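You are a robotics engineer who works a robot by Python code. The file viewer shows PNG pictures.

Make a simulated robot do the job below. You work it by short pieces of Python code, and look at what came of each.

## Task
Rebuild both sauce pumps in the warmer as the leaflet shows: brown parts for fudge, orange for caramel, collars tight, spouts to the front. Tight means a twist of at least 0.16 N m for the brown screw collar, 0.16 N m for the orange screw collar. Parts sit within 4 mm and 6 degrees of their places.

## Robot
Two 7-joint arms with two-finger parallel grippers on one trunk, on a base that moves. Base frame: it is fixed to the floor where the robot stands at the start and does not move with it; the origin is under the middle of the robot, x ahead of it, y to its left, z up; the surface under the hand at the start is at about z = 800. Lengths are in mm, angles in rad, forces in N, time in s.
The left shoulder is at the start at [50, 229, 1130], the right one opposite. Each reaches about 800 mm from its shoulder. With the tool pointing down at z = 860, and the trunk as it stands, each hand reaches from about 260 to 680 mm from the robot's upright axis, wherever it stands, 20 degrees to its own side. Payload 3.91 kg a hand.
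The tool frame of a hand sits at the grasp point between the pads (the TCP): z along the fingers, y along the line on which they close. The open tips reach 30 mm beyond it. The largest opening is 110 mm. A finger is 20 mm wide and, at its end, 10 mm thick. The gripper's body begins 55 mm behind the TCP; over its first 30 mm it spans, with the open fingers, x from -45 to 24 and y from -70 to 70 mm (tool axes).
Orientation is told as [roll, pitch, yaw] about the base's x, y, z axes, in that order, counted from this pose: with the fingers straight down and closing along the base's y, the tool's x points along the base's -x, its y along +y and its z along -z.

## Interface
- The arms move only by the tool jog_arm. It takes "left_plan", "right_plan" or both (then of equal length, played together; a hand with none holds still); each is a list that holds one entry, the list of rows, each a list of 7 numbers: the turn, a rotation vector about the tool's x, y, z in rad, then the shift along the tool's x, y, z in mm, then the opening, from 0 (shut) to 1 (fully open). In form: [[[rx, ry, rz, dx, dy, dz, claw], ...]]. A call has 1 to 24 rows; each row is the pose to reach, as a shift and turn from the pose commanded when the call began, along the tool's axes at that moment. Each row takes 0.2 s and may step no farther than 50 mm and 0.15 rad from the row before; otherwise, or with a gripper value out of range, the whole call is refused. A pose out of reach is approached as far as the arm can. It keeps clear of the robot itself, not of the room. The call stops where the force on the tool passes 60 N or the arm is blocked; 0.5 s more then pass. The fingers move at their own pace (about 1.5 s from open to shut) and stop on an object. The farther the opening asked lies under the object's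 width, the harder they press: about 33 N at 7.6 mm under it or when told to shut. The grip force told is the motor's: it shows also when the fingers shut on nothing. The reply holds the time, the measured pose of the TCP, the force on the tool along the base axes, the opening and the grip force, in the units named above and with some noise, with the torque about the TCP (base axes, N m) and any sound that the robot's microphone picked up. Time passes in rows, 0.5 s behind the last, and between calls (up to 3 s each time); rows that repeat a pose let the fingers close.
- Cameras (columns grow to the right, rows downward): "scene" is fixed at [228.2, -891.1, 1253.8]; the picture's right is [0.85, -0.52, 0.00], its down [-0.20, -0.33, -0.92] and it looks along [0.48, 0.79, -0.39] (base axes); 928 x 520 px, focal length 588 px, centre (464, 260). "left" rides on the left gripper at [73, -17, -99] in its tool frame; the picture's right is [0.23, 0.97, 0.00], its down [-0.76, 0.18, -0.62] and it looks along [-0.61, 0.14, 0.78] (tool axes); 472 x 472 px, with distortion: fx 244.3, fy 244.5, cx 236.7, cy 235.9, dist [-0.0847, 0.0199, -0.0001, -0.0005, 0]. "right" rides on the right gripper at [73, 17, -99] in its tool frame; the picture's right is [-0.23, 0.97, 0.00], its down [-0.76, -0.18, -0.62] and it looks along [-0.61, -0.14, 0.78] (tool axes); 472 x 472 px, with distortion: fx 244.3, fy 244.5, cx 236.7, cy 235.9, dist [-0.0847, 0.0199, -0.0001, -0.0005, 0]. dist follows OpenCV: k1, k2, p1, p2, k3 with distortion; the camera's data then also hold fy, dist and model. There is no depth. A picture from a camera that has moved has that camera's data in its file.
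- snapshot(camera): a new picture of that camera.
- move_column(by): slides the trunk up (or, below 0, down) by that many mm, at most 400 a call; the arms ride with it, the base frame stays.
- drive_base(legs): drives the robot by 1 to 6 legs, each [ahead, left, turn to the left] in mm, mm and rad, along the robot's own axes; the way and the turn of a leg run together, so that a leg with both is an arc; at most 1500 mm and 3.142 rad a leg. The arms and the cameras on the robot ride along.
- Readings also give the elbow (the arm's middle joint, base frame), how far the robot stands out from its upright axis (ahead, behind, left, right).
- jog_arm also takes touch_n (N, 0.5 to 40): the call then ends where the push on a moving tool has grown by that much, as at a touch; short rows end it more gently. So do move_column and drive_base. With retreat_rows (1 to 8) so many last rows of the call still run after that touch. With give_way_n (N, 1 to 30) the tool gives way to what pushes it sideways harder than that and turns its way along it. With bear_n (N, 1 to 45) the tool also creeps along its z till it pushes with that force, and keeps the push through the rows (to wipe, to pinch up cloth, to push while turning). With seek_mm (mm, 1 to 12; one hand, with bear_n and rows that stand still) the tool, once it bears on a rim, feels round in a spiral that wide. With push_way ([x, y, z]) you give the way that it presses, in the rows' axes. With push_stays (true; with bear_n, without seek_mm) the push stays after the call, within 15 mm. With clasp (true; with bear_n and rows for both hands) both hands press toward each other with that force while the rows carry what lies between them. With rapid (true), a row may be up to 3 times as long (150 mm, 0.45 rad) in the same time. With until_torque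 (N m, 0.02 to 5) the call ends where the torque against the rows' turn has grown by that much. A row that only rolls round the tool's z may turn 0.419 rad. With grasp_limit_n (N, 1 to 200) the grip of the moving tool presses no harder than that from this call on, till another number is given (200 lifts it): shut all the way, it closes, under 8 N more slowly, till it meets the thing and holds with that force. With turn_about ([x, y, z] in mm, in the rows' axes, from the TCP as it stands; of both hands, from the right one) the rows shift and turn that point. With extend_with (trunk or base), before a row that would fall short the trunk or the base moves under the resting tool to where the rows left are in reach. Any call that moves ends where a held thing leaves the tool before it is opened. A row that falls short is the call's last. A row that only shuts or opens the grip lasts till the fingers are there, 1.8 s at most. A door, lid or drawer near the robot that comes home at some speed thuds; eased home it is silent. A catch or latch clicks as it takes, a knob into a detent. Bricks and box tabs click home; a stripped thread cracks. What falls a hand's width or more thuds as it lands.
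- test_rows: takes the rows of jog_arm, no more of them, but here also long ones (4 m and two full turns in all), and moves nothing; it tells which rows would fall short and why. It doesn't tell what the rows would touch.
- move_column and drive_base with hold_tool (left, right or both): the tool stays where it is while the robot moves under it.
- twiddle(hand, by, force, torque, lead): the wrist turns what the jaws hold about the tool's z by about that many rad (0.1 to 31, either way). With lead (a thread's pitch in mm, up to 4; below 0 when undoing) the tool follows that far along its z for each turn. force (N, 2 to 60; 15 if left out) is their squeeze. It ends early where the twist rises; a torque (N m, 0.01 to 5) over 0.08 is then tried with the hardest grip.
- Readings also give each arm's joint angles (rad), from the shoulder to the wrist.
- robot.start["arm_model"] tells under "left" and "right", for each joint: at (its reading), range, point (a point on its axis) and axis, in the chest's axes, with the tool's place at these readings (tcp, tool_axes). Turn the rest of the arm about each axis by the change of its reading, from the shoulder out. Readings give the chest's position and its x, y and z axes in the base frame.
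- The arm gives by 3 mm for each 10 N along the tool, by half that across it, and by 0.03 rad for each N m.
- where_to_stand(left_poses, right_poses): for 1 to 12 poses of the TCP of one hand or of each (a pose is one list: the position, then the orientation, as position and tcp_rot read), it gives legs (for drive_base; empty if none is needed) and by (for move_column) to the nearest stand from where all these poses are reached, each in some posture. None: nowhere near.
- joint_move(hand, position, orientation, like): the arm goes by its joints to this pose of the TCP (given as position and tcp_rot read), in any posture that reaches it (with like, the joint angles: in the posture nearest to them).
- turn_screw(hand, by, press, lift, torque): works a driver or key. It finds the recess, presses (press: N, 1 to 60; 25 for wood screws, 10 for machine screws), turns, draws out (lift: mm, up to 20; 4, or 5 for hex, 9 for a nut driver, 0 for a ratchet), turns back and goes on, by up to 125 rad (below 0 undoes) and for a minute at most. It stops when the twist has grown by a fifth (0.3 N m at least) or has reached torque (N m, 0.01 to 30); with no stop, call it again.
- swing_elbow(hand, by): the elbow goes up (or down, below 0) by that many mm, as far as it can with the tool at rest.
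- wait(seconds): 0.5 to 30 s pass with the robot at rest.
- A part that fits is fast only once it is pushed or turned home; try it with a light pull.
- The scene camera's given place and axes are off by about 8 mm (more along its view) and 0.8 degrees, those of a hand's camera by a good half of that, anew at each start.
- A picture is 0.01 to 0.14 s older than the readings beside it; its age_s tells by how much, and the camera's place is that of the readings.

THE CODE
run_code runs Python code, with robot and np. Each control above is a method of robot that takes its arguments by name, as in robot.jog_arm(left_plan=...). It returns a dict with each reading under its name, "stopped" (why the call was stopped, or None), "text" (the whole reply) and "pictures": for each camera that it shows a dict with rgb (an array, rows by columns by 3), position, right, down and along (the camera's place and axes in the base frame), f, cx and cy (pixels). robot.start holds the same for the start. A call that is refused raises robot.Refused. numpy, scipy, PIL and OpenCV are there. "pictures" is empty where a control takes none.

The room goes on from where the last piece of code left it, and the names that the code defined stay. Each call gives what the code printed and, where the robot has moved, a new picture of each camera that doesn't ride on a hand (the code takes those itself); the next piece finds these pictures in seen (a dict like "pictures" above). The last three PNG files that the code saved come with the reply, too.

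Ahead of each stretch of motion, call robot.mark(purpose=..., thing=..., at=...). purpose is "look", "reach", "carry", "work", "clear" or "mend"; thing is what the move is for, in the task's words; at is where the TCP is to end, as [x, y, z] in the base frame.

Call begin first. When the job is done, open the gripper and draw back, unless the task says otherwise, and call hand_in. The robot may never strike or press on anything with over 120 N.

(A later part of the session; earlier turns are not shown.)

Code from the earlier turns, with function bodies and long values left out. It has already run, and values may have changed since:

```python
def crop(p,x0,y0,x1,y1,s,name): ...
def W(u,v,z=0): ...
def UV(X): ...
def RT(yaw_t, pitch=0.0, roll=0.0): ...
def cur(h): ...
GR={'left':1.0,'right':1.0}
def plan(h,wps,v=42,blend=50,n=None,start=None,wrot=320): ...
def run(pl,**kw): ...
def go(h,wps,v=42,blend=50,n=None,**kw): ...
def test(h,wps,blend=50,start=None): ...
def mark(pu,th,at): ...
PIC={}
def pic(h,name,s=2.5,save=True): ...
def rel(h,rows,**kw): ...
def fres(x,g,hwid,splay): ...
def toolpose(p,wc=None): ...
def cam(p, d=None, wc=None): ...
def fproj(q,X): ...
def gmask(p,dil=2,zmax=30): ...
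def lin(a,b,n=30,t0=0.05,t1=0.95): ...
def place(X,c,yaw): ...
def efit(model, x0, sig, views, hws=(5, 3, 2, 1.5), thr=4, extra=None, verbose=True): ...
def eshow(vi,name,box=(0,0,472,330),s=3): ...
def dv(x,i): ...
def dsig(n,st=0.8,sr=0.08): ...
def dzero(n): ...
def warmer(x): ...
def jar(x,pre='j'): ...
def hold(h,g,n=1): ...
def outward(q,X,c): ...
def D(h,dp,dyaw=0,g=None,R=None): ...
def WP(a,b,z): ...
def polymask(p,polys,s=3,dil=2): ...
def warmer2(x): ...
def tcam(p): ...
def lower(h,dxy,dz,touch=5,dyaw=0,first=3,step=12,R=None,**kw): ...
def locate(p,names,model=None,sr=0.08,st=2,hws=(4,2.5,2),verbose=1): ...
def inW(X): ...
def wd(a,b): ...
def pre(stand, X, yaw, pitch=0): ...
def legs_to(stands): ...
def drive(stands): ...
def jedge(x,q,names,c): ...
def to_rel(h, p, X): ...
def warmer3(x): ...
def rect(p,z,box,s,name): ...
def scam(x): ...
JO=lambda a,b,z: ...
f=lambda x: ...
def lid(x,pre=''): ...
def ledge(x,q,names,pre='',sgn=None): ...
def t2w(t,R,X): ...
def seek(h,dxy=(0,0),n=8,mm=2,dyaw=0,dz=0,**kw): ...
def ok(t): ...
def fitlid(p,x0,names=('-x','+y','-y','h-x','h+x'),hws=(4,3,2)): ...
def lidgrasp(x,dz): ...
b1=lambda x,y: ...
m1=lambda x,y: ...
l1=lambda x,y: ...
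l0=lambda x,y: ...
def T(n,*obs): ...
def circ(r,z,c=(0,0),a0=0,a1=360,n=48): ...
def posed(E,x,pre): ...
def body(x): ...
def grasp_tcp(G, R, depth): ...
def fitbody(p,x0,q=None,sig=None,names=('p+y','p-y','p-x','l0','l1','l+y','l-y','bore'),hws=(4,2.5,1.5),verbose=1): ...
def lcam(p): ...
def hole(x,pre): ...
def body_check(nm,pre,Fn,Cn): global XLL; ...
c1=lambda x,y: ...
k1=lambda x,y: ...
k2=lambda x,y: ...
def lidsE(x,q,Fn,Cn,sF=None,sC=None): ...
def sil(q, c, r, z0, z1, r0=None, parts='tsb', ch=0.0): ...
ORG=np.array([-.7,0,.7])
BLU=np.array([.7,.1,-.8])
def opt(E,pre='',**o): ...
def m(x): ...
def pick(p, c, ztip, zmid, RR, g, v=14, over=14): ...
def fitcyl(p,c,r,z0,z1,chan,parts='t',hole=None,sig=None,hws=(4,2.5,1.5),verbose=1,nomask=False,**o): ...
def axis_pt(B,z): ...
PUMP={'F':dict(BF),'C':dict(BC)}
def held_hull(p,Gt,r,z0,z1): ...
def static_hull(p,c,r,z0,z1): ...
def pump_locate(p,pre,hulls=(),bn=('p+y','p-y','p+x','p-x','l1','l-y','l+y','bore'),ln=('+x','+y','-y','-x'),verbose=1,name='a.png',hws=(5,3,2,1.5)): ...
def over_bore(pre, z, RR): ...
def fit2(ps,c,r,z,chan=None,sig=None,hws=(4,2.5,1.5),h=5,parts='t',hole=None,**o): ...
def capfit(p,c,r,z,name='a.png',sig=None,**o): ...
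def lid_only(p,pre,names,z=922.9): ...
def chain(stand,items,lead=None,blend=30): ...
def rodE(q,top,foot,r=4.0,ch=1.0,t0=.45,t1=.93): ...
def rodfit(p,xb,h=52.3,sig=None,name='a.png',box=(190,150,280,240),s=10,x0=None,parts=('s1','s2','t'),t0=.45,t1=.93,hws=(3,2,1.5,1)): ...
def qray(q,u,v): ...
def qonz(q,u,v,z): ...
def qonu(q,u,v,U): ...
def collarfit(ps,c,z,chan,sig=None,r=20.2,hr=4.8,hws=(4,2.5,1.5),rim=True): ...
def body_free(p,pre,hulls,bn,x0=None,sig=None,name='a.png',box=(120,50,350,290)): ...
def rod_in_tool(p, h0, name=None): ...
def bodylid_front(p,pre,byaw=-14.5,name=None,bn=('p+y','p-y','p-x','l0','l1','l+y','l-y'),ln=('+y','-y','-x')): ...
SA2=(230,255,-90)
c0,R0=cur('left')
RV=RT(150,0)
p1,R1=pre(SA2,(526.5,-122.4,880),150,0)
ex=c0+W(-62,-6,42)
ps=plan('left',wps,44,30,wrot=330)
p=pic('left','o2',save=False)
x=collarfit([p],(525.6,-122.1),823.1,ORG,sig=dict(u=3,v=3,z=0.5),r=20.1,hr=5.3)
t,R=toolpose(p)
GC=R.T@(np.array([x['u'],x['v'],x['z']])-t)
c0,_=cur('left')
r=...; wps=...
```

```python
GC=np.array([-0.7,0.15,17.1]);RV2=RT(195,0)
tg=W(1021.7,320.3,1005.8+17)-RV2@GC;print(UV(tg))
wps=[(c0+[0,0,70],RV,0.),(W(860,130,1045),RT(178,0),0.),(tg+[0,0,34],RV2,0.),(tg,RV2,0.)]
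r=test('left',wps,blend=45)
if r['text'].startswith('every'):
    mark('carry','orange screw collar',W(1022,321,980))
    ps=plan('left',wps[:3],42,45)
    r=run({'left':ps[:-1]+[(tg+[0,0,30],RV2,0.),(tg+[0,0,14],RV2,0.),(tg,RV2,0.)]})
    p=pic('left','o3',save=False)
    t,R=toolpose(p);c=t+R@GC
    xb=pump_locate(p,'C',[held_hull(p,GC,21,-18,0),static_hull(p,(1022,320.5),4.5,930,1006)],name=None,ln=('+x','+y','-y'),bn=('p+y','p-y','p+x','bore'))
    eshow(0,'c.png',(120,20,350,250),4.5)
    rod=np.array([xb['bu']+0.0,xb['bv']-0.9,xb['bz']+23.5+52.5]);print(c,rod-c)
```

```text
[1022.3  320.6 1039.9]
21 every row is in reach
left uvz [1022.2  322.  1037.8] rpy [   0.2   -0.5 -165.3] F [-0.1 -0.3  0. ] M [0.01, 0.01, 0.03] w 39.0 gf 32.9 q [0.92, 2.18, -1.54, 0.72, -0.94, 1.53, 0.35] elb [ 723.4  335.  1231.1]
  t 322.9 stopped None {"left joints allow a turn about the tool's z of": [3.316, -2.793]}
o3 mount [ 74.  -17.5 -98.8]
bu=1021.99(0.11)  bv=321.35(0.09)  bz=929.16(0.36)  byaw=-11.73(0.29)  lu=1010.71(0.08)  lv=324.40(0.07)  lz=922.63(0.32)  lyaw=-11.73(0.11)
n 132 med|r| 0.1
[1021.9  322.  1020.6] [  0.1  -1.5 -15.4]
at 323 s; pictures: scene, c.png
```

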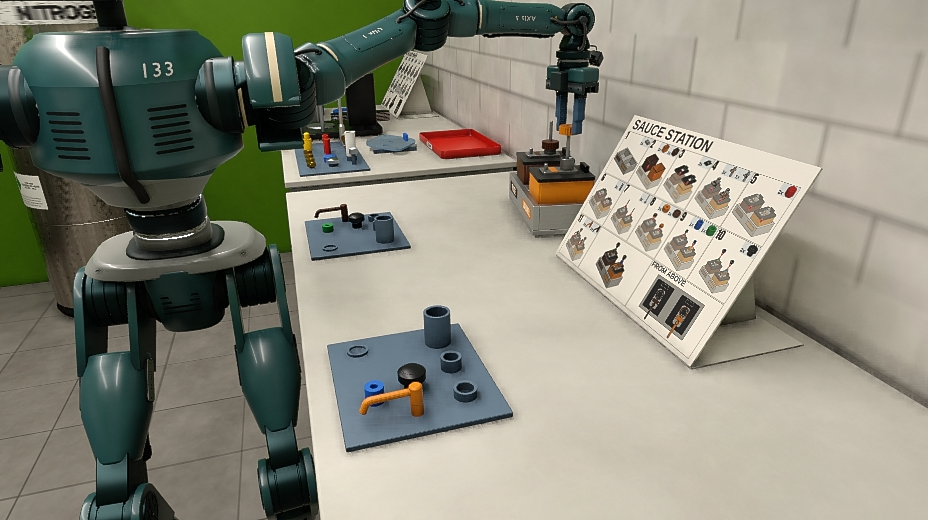

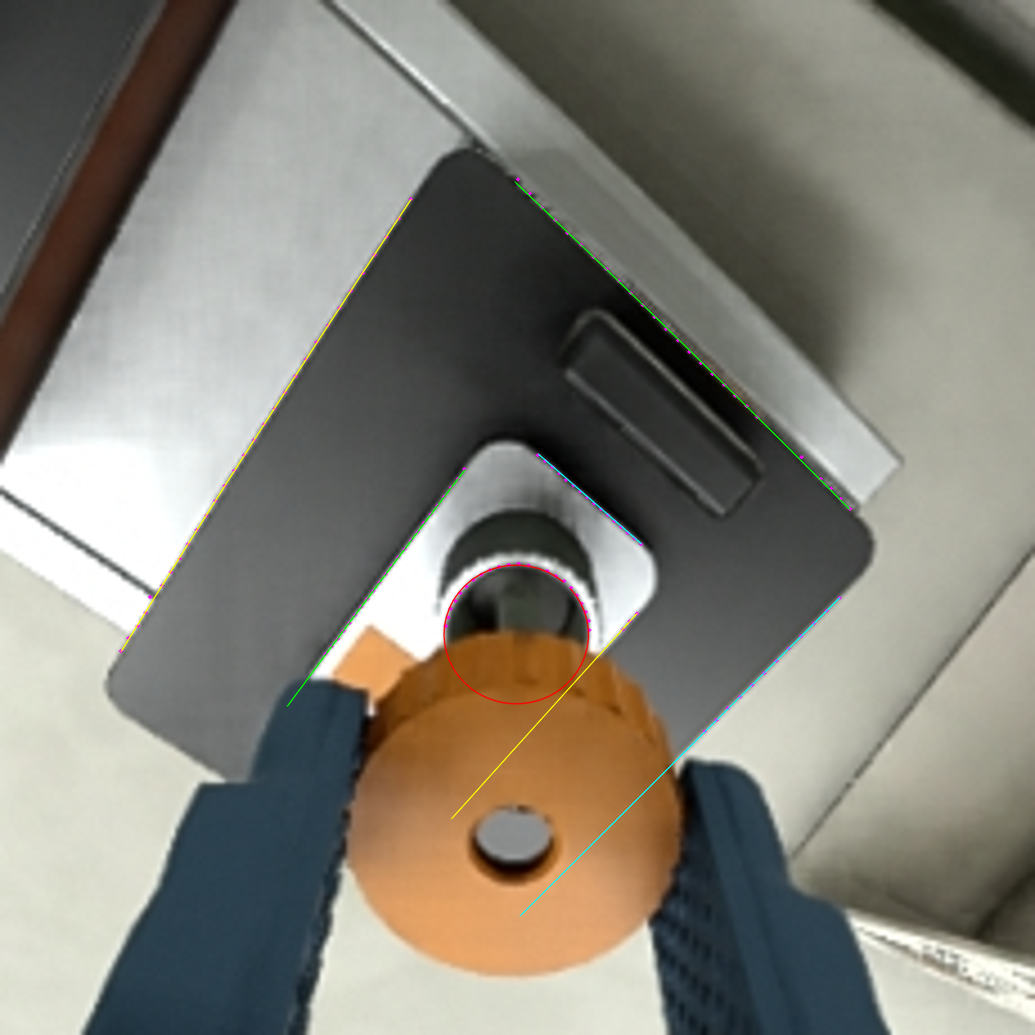

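```python
dr=rod-c;dn=axis_pt(xb,0)-c;c0,R0=cur('left')
ps=[(c0+W(dr[0],dr[1],-5),RV2,0.),(c0+W(dr[0],dr[1],-17),RV2,0.)]+[(c0+W(dn[0],dn[1],-z),RV2,0.) for z in (30,44,57.5)]
r=run({'left':ps},touch_n=3.5)
p=pic('left','o4',save=False)
t,R=toolpose(p);c=t+R@GC
rodh=static_hull(p,c,4.5,c[2],1010)
xq=body_free(p,'C',[held_hull(p,GC,20.5,-18,0),rodh],('p+y','p-y','p+x','p-x'),x0=dict(bu=c[0],bv=c[1],bz=min(max(c[2]-34.5,929.5),935)),box=(110,40,360,290))
xl=efit(lambda x:[(cam(p),ledge(x,cam(p),('+y','-y','+x')))],dict(ll=124,lw=104,hs=33,ho=12,lu=1010.7,lv=324.4,lz=923,lyaw=-11.7),dict(lu=3,lv=3,lz=2,lyaw=2),[p])
print(c,'collar top above plate',c[2]-xq['bz'],'plate above lid',xq['bz']-xl['lz'])
```

```text
left uvz [1021.9  322.3  986.1] rpy [  -0.1    0.3 -164.6] F [-0.3  0.  -2.8] M [-0.01, 0.02, -0.01] w 39.0 gf 32.8 q [1.02, 2.17, -1.68, 0.8, -0.95, 1.4, 0.39] elb [ 725.   343.5 1213.8]
  t 325.8 stopped stopped in row 5 (left hand): the force on the tool changed by as much as was asked; the commanded pose now lies on the row's line, as far along as the tool got {"left joints allow a turn about the tool's z of": [3.491, -2.793], 'stopped in row 5 (left hand)': "the force on the tool changed by as much as was asked; the commanded pose now lies on the row's line, as far along as the tool got"}
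o4 mount [ 73.6 -15.4 -96.9]
bu=1022.18(0.16)  bv=321.95(0.11)  bz=933.51(0.47)  byaw=-11.21(0.30)
n 32 med|r| 0.09
lu=1010.40(0.06)  lv=323.97(0.05)  lz=923.57(0.21)  lyaw=-11.43(0.08)
n 67 med|r| 0.06
[1021.7  321.3  968.1] collar top above plate 34.546310592506984 plate above lid 9.936684396566648
at 326 s; pictures: scene, a.png
```

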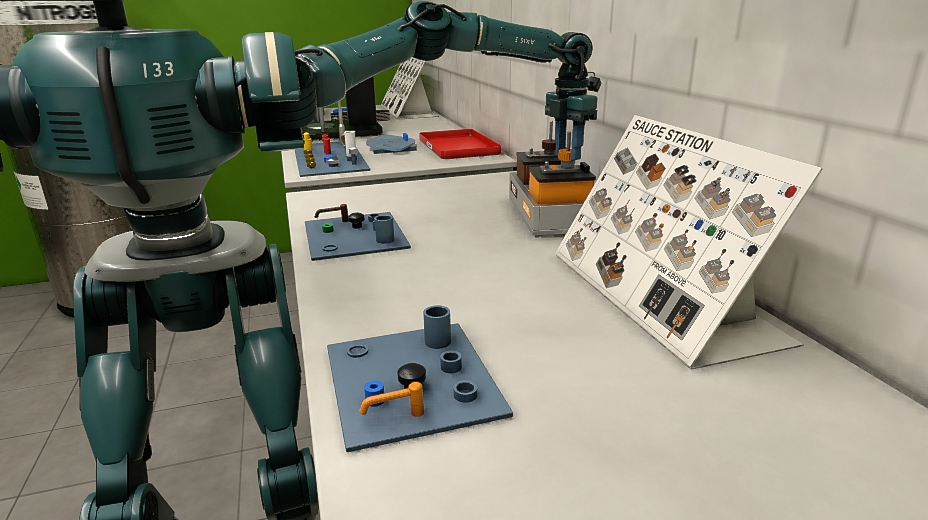

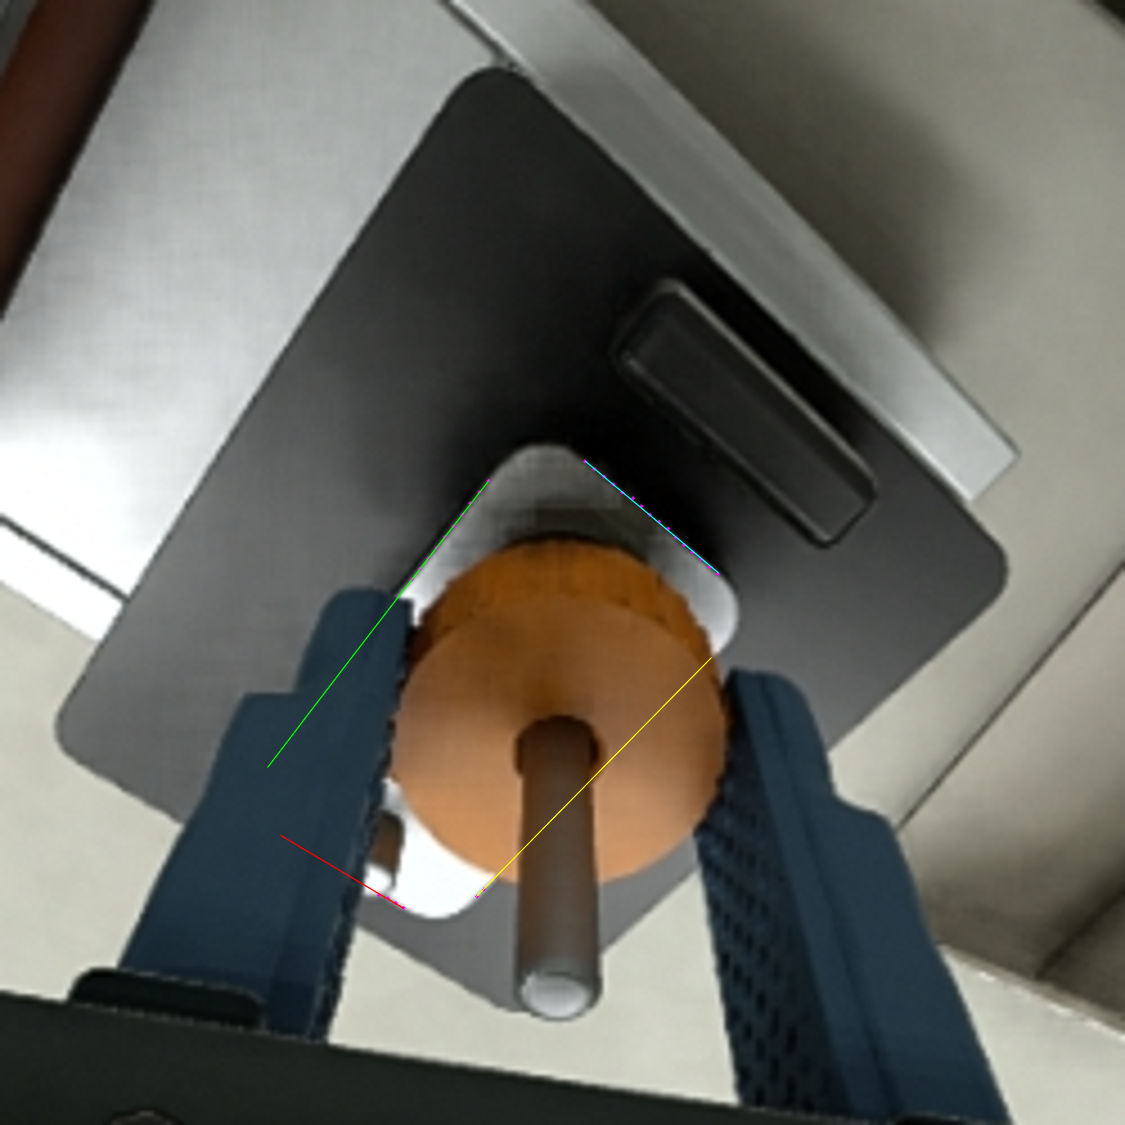

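```python
mark('work','orange screw collar',W(1022,321,975))
def ramp(total,step=0.41):
    n=int(np.ceil(abs(total)/step))+1
    w=np.ones(n);w[0]=w[-1]=0.5
    return list(np.cumsum(w)/w.sum()*total)
rows=[[0,0,a,0,0,0,0] for a in [0,0]+ramp(3.2,0.38)]
r=rel('left',rows,bear_n=4,until_torque=0.13,turn_about=[-0.7,0.15,17])
TURN=3.2
if not r['stopped']:
    g=0.45
    sh=[-0.7,0.15,-0.5]
    rows=[[0,0,0,0,0,0,g],[0,0,-0.14,*sh,g]]+[[0,0,-0.14-a,*sh,g] for a in np.linspace(0.4,5.3,13)]+[[0,0,-5.6,*sh,g]]
    r=rel('left',rows)
    p=pic('left','o5',save=False)
    t,R=toolpose(p)
    x=collarfit([p],t[:2],t[2]-17.1,ORG,sig=dict(u=2,v=2,z=1),r=20.1,hr=5.35)
    eshow(0,'b.png',(120,60,360,290),4)
    print('in tool',R.T@(np.array([x['u'],x['v'],x['z']])-t))
```

```text
left uvz [1021.   321.5  980. ] rpy [ 0.1 -0.4 11.7] F [ 0.4 -0.8  2.4] M [-0.03, -0.05, 0.04] w 39.0 gf 33.4 q [1.22, 2.18, -1.59, 0.82, -1.22, 1.48, -2.75] elb [ 724.2  358.6 1189.6]
  t 328.9 stopped None {"left joints allow a turn about the tool's z of": [0.175, -6.109]}
left uvz [1021.5  322.6  978. ] rpy [  0.5  -0.1 -27.2] F [-0.   0.4 -0.6] M [-0.05, -0.02, -0.05] w 50.0 gf 0.0 q [0.66, 2.13, -1.88, 0.82, -0.42, 1.24, 2.64] elb [ 731.3  302.4 1247.7]
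  t 332.8 stopped None {"left joints allow a turn about the tool's z of": [5.76, -0.524]}
o5 mount [  71.9  -19.  -100.4]
u=1020.41(0.25)  v=321.62(0.09)  z=964.10(0.35)
n 51 med|r| 0.1
in tool [ 1.2 -0.5 14.7]
at 333 s; pictures: scene, b.png
```

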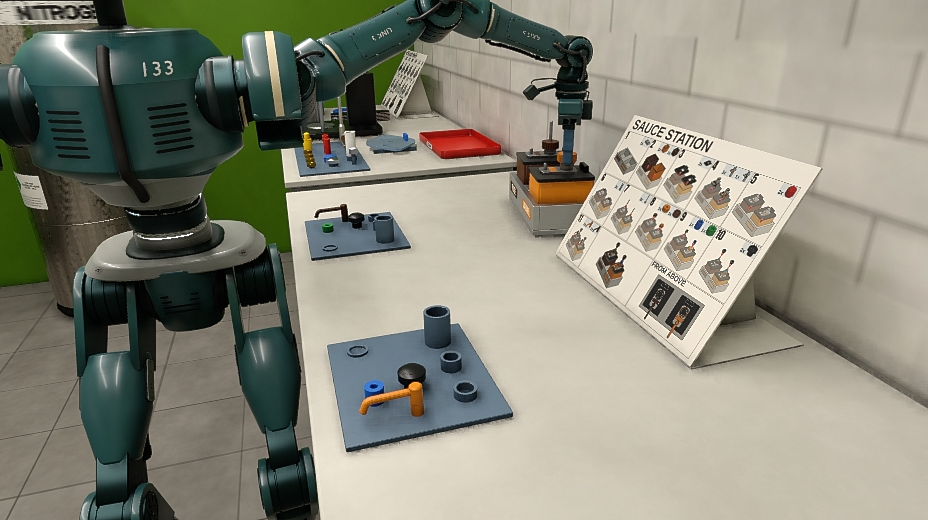

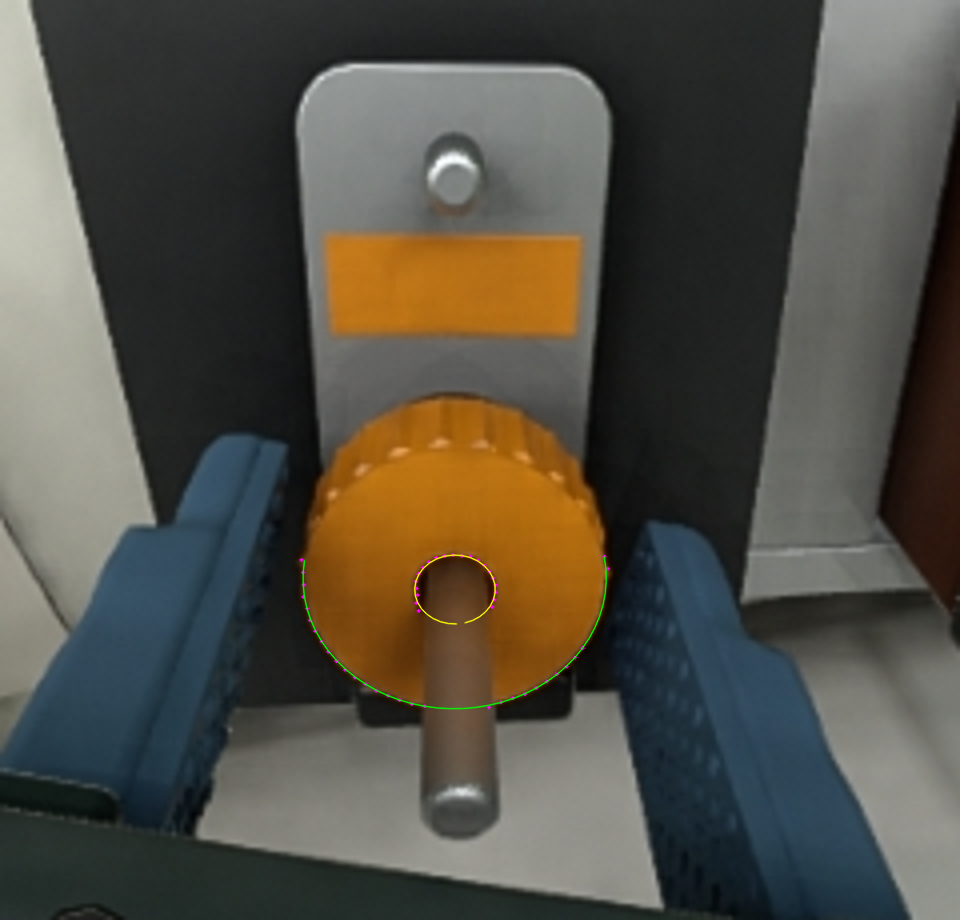

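```python
def stroke(total,ut=0.13,ecc=(0,0),angs=None):
    rows=[[0,0,a,0,0,0,0] for a in [0]+(angs or ramp(total,0.4))]
    return rel('left',rows,bear_n=3,until_torque=ut,grasp_limit_n=10,turn_about=[ecc[0],ecc[1],15])
def back(total,sh=(0,0,-0.4),g=0.45):
    n=int(np.ceil((total-0.3)/0.41))
    rows=[[0,0,0,0,0,0,g],[0,0,-0.14,*sh,g]]+[[0,0,-0.14-a,*sh,g] for a in np.linspace(0,total-0.3,n+1)[1:]]+[[0,0,-total,*sh,g]]
    return rel('left',rows)
def incheck(name):
    p=pic('left',name,save=False);t,R=toolpose(p)
    x=collarfit([p],t[:2],t[2]-16,ORG,sig=dict(u=2,v=2,z=0.7),r=20.2,hr=5.35)
    e=R.T@(np.array([x['u'],x['v'],x['z']])-t);print('in tool',e);return e
r=stroke(5.6,ecc=(0.7,0))
if not r['stopped']:
    TURN+=5.6
    r=back(5.6,(0.6,0,-0.4));e=incheck('o6')
    r=stroke(5.6,ecc=(float(np.clip(e[0],-1.5,1.5)),0))
    if not r['stopped']:
        TURN+=5.6
        e=incheck('o7');eshow(0,'b.png',(120,60,360,290),4)
print(TURN)
```

```text
left uvz [1022.4  322.9  976.6] rpy [-0.1 -0.5 11.5] F [1.  1.6 2.6] M [-0.0, 0.05, 0.03] w 39.6 gf 9.3 q [1.19, 2.18, -1.63, 0.81, -1.16, 1.45, -2.76] elb [ 726.2  353.6 1192. ]
  t 338.1 stopped None {"left joints allow a turn about the tool's z of": [0.175, -6.109]}
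left uvz [1022.6  323.2  976.4] rpy [  0.5  -0.1 -27.3] F [-0.4 -0.4 -0.1] M [-0.01, 0.01, -0.02] w 49.6 gf 0.1 q [0.58, 2.1, -1.93, 0.81, -0.28, 1.22, 2.57] elb [ 733.3  293.3 1251.4]
  t 341.9 stopped None {"left joints allow a turn about the tool's z of": [5.76, -0.524]}
o6 mount [ 73.7 -17.5 -97.7]
u=1021.76(0.24)  v=322.42(0.10)  z=961.31(0.33)
n 54 med|r| 0.15
in tool [ 0.  -0.9 14.4]
left uvz [1021.8  323.4  975.2] rpy [ 0.  -0.4 11.4] F [ 1.4 -0.5  2.4] M [-0.07, 0.0, 0.05] w 39.4 gf 9.0 q [1.16, 2.18, -1.65, 0.82, -1.12, 1.43, -2.77] elb [ 723.   354.5 1195.6]
  t 347.2 stopped None {"left joints allow a turn about the tool's z of": [0.175, -6.109]}
o7 mount [ 73.5 -18.9 -97.3]
u=1021.95(0.29)  v=322.53(0.14)  z=959.36(0.42)
n 41 med|r| 0.11
in tool [-0.1  0.2 15. ]
14.4
at 347 s; pictures: scene, b.png
```

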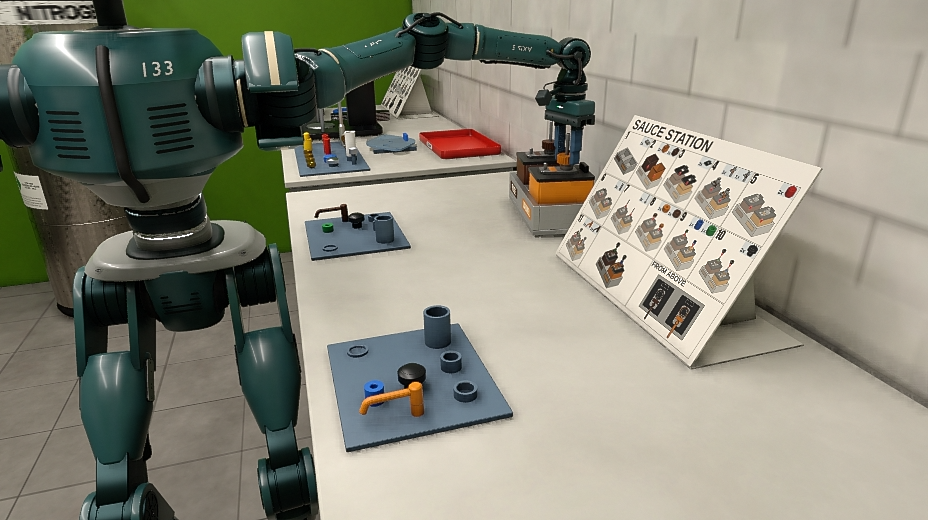

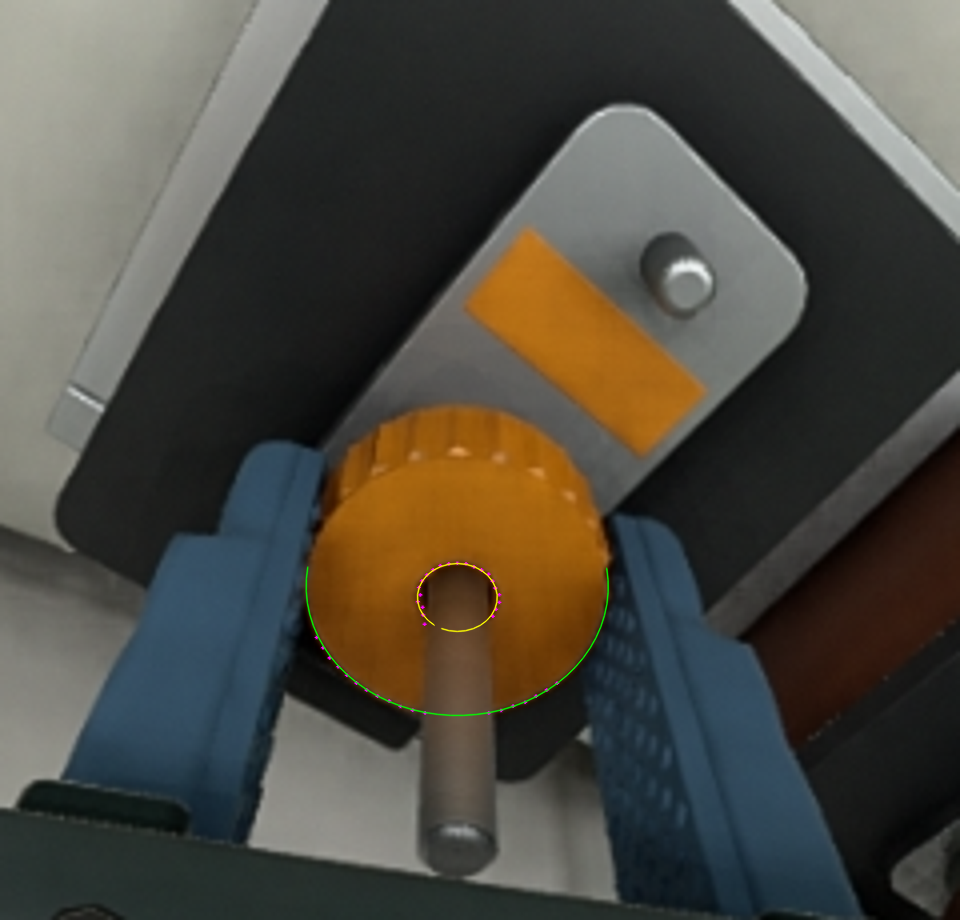

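```python
r=back(5.5,(0,0,-1.0))
angs=[0.2,0.6,1.0,1.4,1.8,2.2,2.6,3.0,3.35,3.6,3.8,3.95,4.07,4.17,4.27,4.37,4.47,4.57,4.67,4.77,4.87,4.97,5.07]
r=rel('left',[[0,0,a,0,0,0,0] for a in [0]+angs],bear_n=3,until_torque=0.21,grasp_limit_n=22)
e=incheck('o8');eshow(0,'b.png',(100,40,380,290),4)
```

```text
left uvz [1022.1  322.   974.4] rpy [  0.5  -0.2 -32.8] F [ 0.3 -0.1  0.5] M [0.0, -0.02, 0.02] w 49.1 gf 0.1 q [0.51, 2.09, -1.96, 0.82, -0.18, 1.21, 2.44] elb [ 736.2  281.9 1250.1]
  t 351.1 stopped None {"left joints allow a turn about the tool's z of": [5.76, -0.698]}
left uvz [1022.1  322.8  973.7] rpy [ 0.2 -0.3 79.8] F [-0.3  0.4 -0.3] M [0.03, 0.07, -0.01] w 39.3 gf 19.5 q [1.03, 2.16, -1.72, 0.81, -0.94, 1.37, -1.62] elb [ 727.6  343.5 1210.4]
  t 356.5 stopped stopped in row 17 (left hand): the torque grew by the amount asked; the commanded pose is now the measured one {"left joints allow a turn about the tool's z of": [1.396, -5.061], 'stopped in row 17 (left hand)': 'the torque grew by the amount asked; the commanded pose is now the measured one'}
o8 mount [ 74.6 -16.6 -97.4]
u=1021.57(0.08)  v=321.70(0.33)  z=958.34(0.43)
n 41 med|r| 0.21
in tool [ 0.5  0.1 14.6]
at 357 s; pictures: scene, b.png
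```

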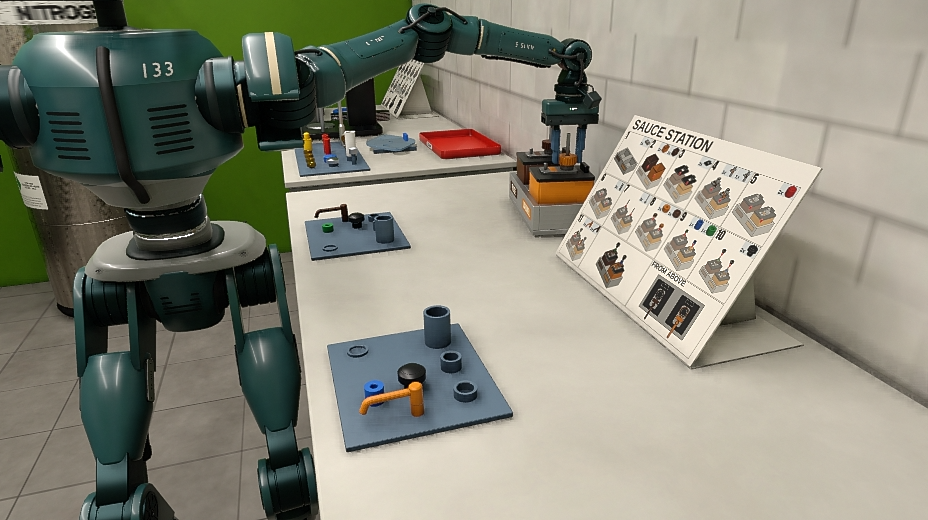

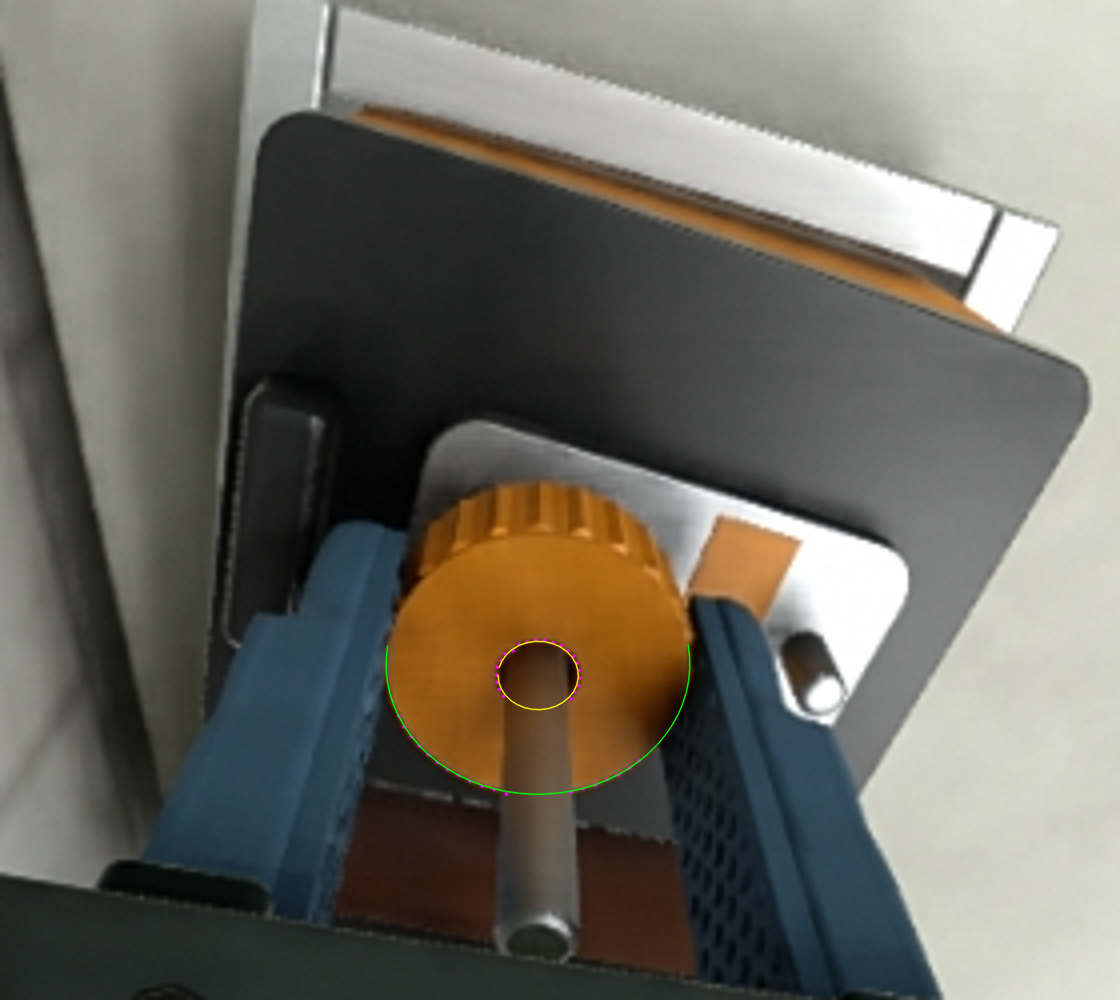

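```python
r=rel('left',[[0,0,0.025,0,0,0,0],[0,0,0.05,0,0,0,0]])
print(r['left_moment'])
GC=np.array([0,0.1,15.3])
p=pic('left','o9',save=False);xq,xl=bodylid_front(p,'C',byaw=-15,name='a.png',bn=('p-y','p-x','p+x','l0','l1','l-y'),ln=('+x','-y','-x'))
```

```text
left uvz [1022.8  322.7  972.9] rpy [ 0.  -0.2 77.5] F [ 1.1 -0.6 -0.3] M [-0.05, 0.03, 0.22] w 39.3 gf 18.8 q [1.04, 2.16, -1.72, 0.8, -0.94, 1.38, -1.66] elb [ 727.1  342.5 1208.5]
  t 357.2 stopped None {"left joints allow a turn about the tool's z of": [1.396, -5.061]}
[-0.04, 0.04, 0.22]
o9 mount [ 74.6 -18.1 -98.2]
bu=1022.32(0.09)  bv=320.75(0.15)  bz=929.34(0.30)  byaw=-16.82(0.18)
n 69 med|r| 0.11
lu=1011.06(0.05)  lv=323.66(0.05)  lz=923.00(0.12)  lyaw=-13.19(0.08)
n 77 med|r| 0.09
collar [1022.9  322.   957.3] above lid 34.25732722354735
at 357 s; pictures: scene, a.png
```

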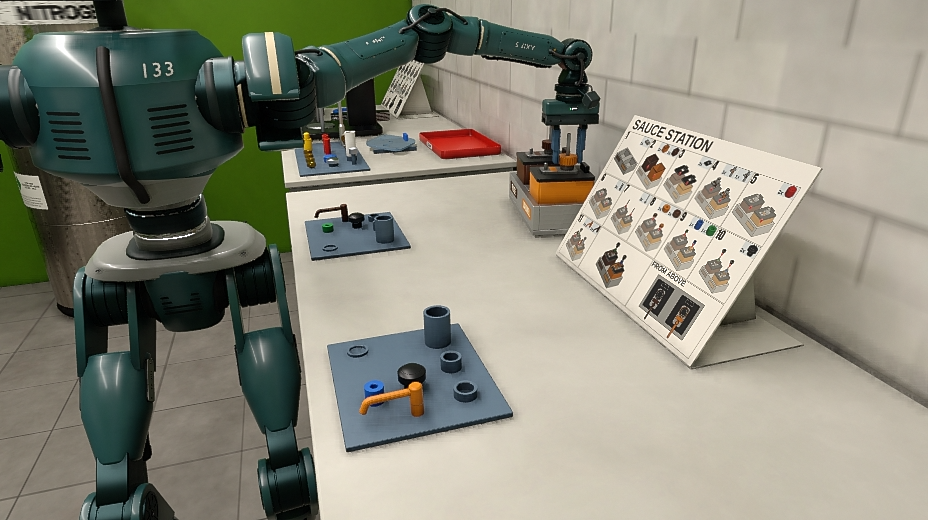

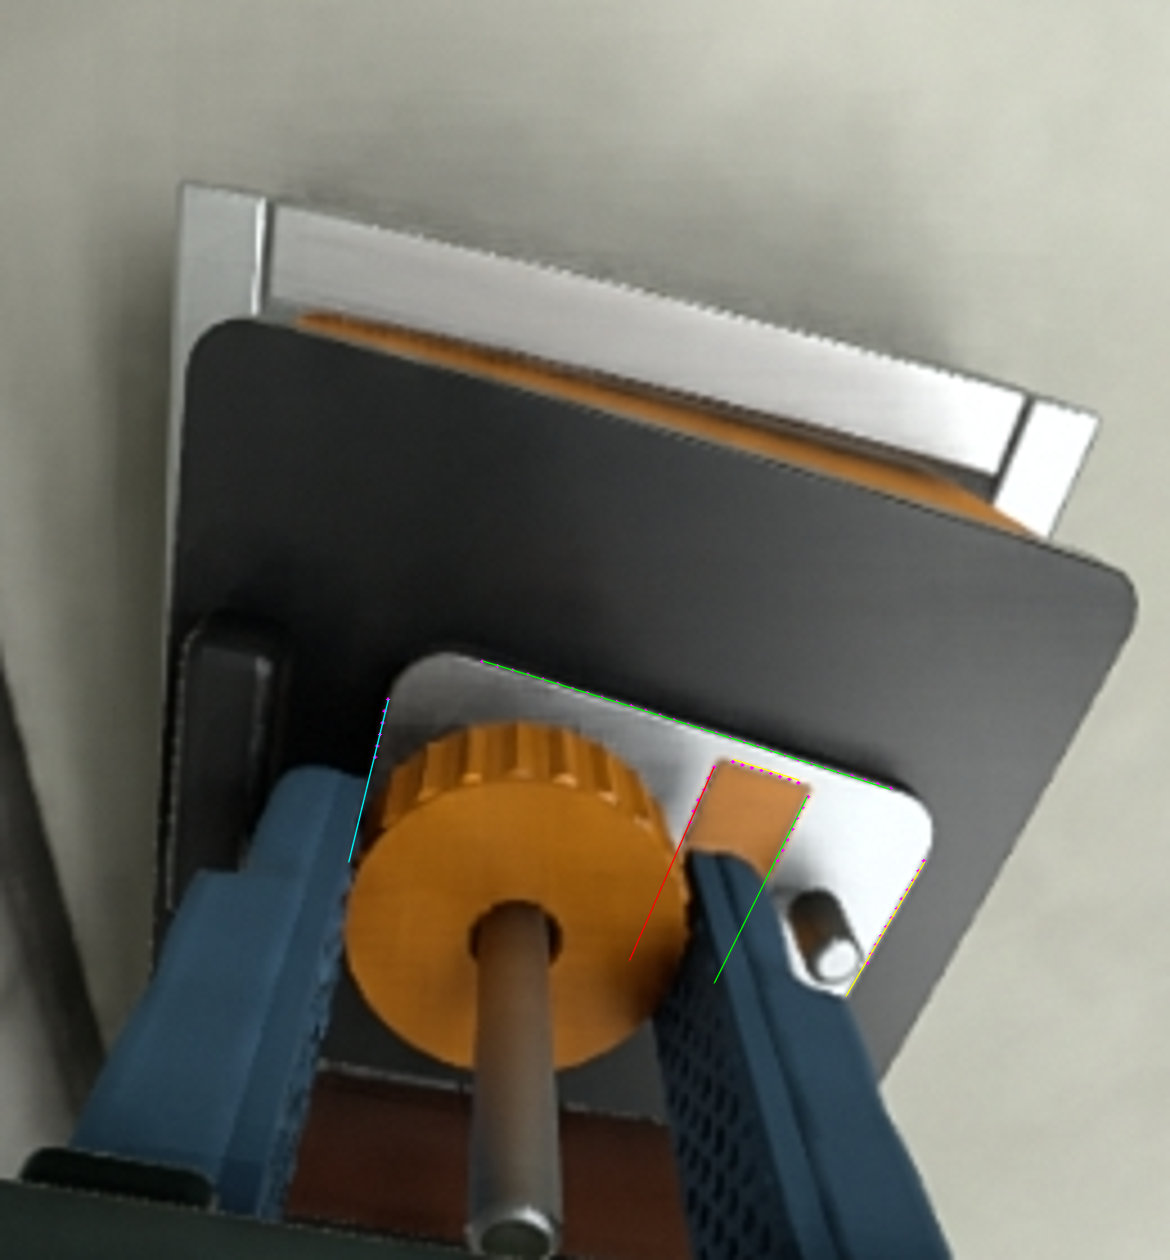

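```python
r=rel('left',[[0,0,0.04,0,0,0,0],[0,0,0.04,0,0,0,0],[0,0,-0.01,0,0,0,0],[0,0,-0.058,0,0,0,0]])
p=pic('left','o10',save=False);xq,xl=bodylid_front(p,'C',byaw=-12.5,name='a.png',bn=('p-y','p-x','p+x','l0','l1','l-y'),ln=('+x','-y','-x'))
```

```text
left uvz [1022.3  321.8  973.4] rpy [ 0.2 -0.3 80.1] F [ 0.5  0.9 -0.1] M [-0.0, 0.02, -0.04] w 39.3 gf 19.4 q [1.03, 2.16, -1.72, 0.8, -0.94, 1.38, -1.62] elb [ 725.7  343.  1209.2]
  t 358.2 stopped None {"left joints allow a turn about the tool's z of": [1.396, -5.061]}
o10 mount [ 72.  -16.2 -98.1]
bu=1021.30(0.11)  bv=320.97(0.15)  bz=929.65(0.31)  byaw=-12.25(0.18)
n 69 med|r| 0.13
lu=1010.46(0.05)  lv=323.50(0.05)  lz=923.40(0.12)  lyaw=-12.83(0.08)
n 77 med|r| 0.09
collar [1021.9  322.2  957.5] above lid 34.10051883953099
at 358 s; pictures: scene, a.png
```

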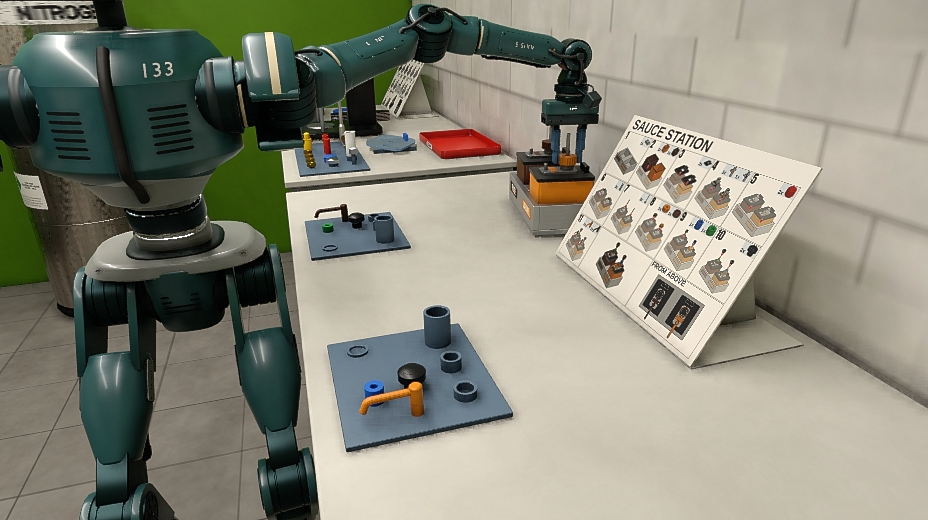

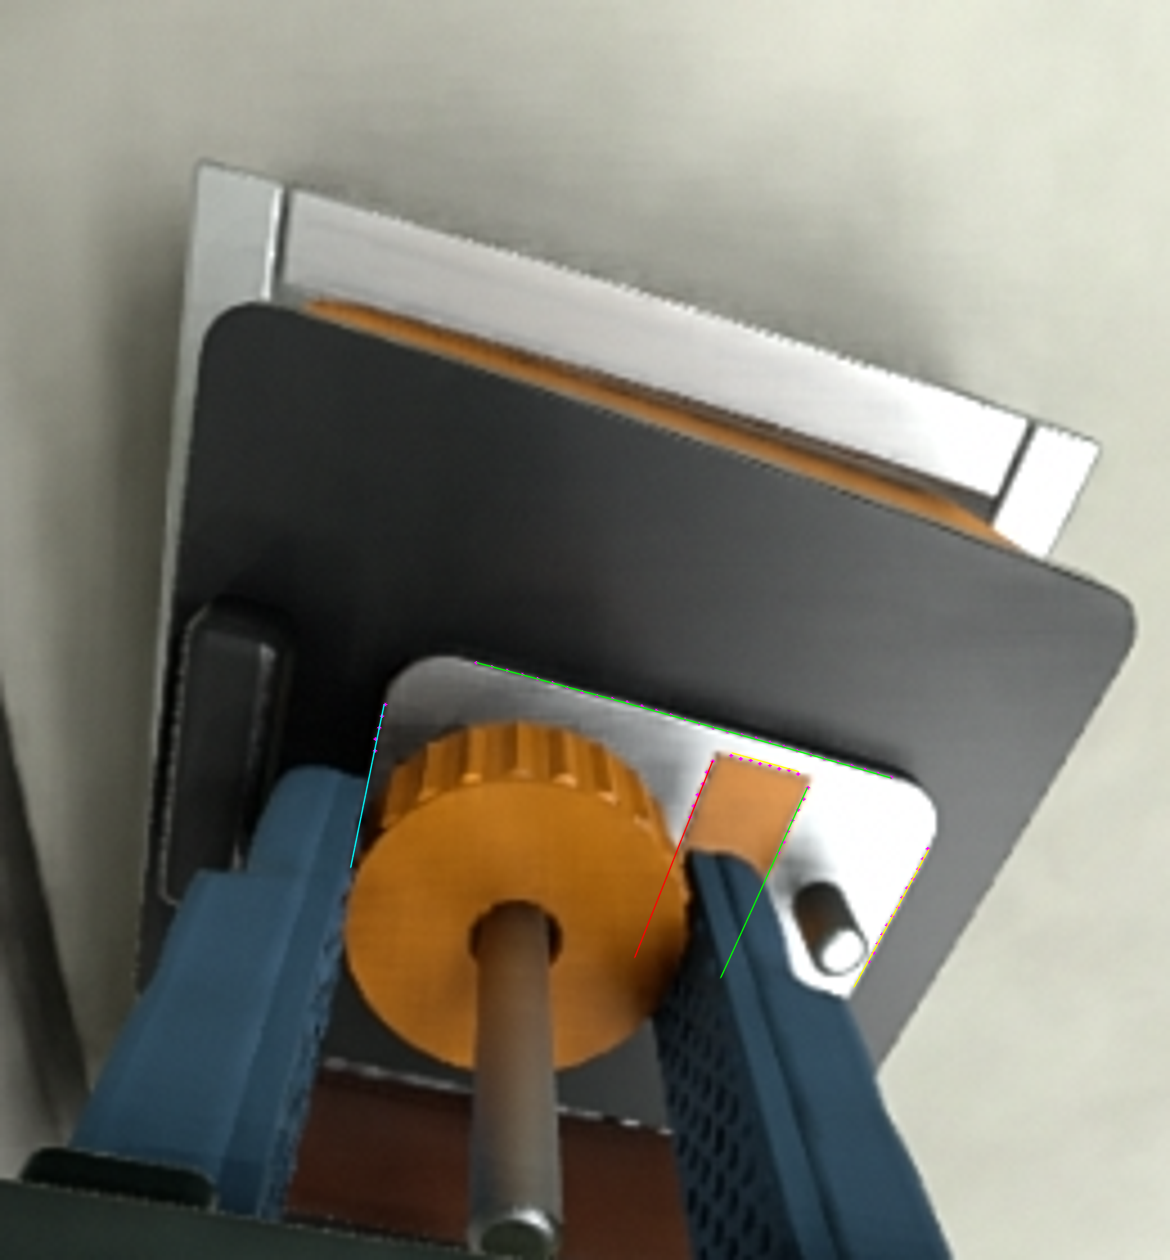

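```python
PUMP['C'].update(bu=1021.6,bv=321.4,byaw=-12.3)
def spacerfit(ps,c,z,chan,sig=None,r=12,hr=5,h=23.5,parts='tsb'):
    for p in ps: p.pop('mask',None)
    def m(x):
        out=[]
        for p in ps:
            q=cam(p);E=opt(sil(q,(x['u'],x['v']),x['r'],x['z']-h,x['z'],parts=parts),chan=chan)
            E['h']=(circ(x['hr'],x['z'],(x['u'],x['v']),n=30),dict(pol=1))
            out.append((q,E))
        return out
    return efit(m,dict(u=c[0],v=c[1],z=z,r=r,hr=hr),sig or dict(u=3,v=3,z=2,r=1,hr=1),ps,hws=(4,2.5,1.5))
x=spacerfit([PIC['o1']],(510.4,-197.3),828.5,BLU)
eshow(0,'a.png',(290,40,472,200),6)
q=cam(PIC['o1'])
for nm,px,z in (('top',(1124,197),843),('tube a',(1092,250),835),('tube b',(1060,440),835),('tip',(1019,445),818),('foot',(1010,180),805)): print(nm,qonz(q,px[0]/2.5,px[1]/2.5,z))
crop(PIC['o2'],280,20,472,220,5,'b.png')
```

```text
u=507.62(0.83)  v=-198.81(0.57)  z=825.11(1.53)  r=12.11(0.15)  hr=5.48(0.09)
n 109 med|r| 0.19
top [ 553.4 -239.2  843. ]
tube a [ 542.3 -240.2  835. ]
tube b [ 496.7 -239.8  835. ]
tip [ 487.1 -239.7  818. ]
foot [ 554.1 -238.3  805. ]
at 358 s; pictures: a.png, b.png
```

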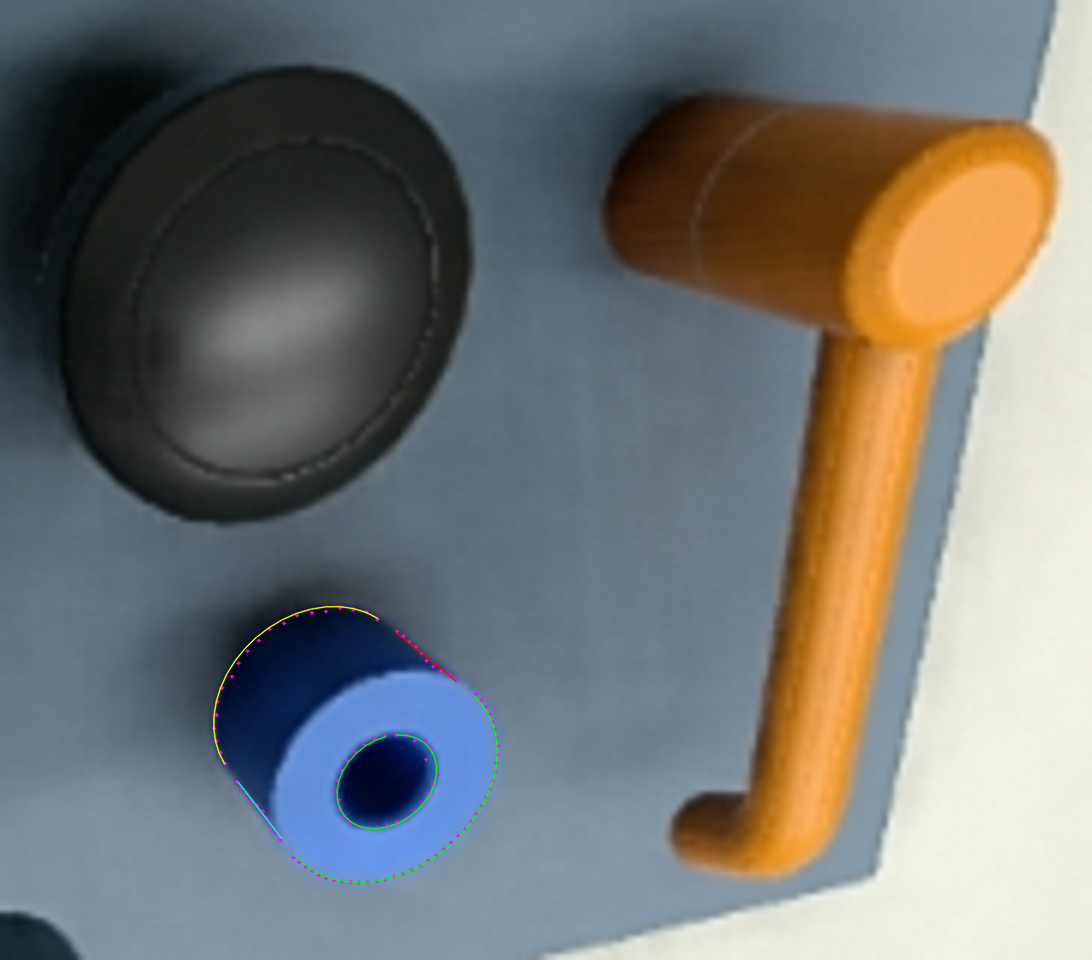

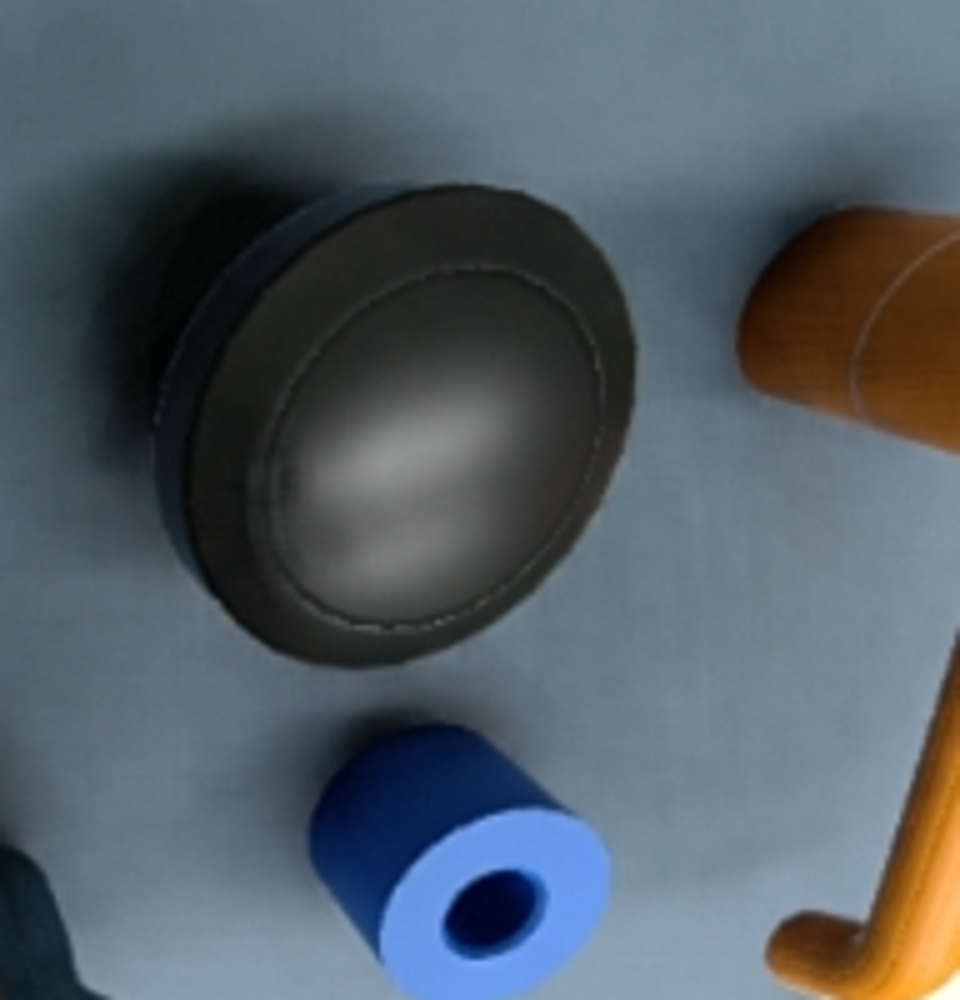

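```python
c0,R0=cur('left');RV=RT(140,0)
hv=W(509.3,-197.8,880)
GR['left']=0.44
wps=[(c0+[0,0,92],RT(105,0),0.44),(W(840,120,1030),RT(125,0),0.38),(hv+[0,0,35],RV,0.34),(hv,RV,0.34)]
r=test('left',wps,blend=25)
if r['text'].startswith('every'):
    mark('clear','orange screw collar',c0+[0,0,85])
    r=run({'left':[(c0,R0,0.44)]},grasp_limit_n=200)
    mark('reach','blue spacer',hv-[0,0,36])
    r=go('left',wps,blend=25)
    p=pic('left','d1')
```

```text
24 every row is in reach
left uvz [1022.2  321.7  973.2] rpy [ 0.1 -0.6 80.2] F [-0.2  0.7 -0.5] M [-0.0, 0.02, 0.0] w 48.2 gf 0.1 q [1.03, 2.16, -1.72, 0.81, -0.94, 1.37, -1.61] elb [ 727.5  341.9 1209.8]
  t 358.9 stopped None {'left_mean force': [0.05, 0.12, -0.1], 'right_mean force': [-0.11, -0.1, 0.3], "left joints allow a turn about the tool's z of": [1.396, -5.061]}
left uvz [ 507.3 -196.   881.3] rpy [ -0.1   0.3 139.9] F [-0.1 -0.1  0.3] M [0.0, 0.0, 0.03] w 39.0 gf 0.1 q [-0.99, 2.44, 0.52, 1.79, -1.19, 0.89, 1.59] elb [ 651.3   -6.4 1254.5]
  t 364.3 stopped None {"left joints allow a turn about the tool's z of": [4.538, -1.396]}
d1 mount [ 74.9 -17.  -96.6]
at 364 s; pictures: scene, d1.png
```

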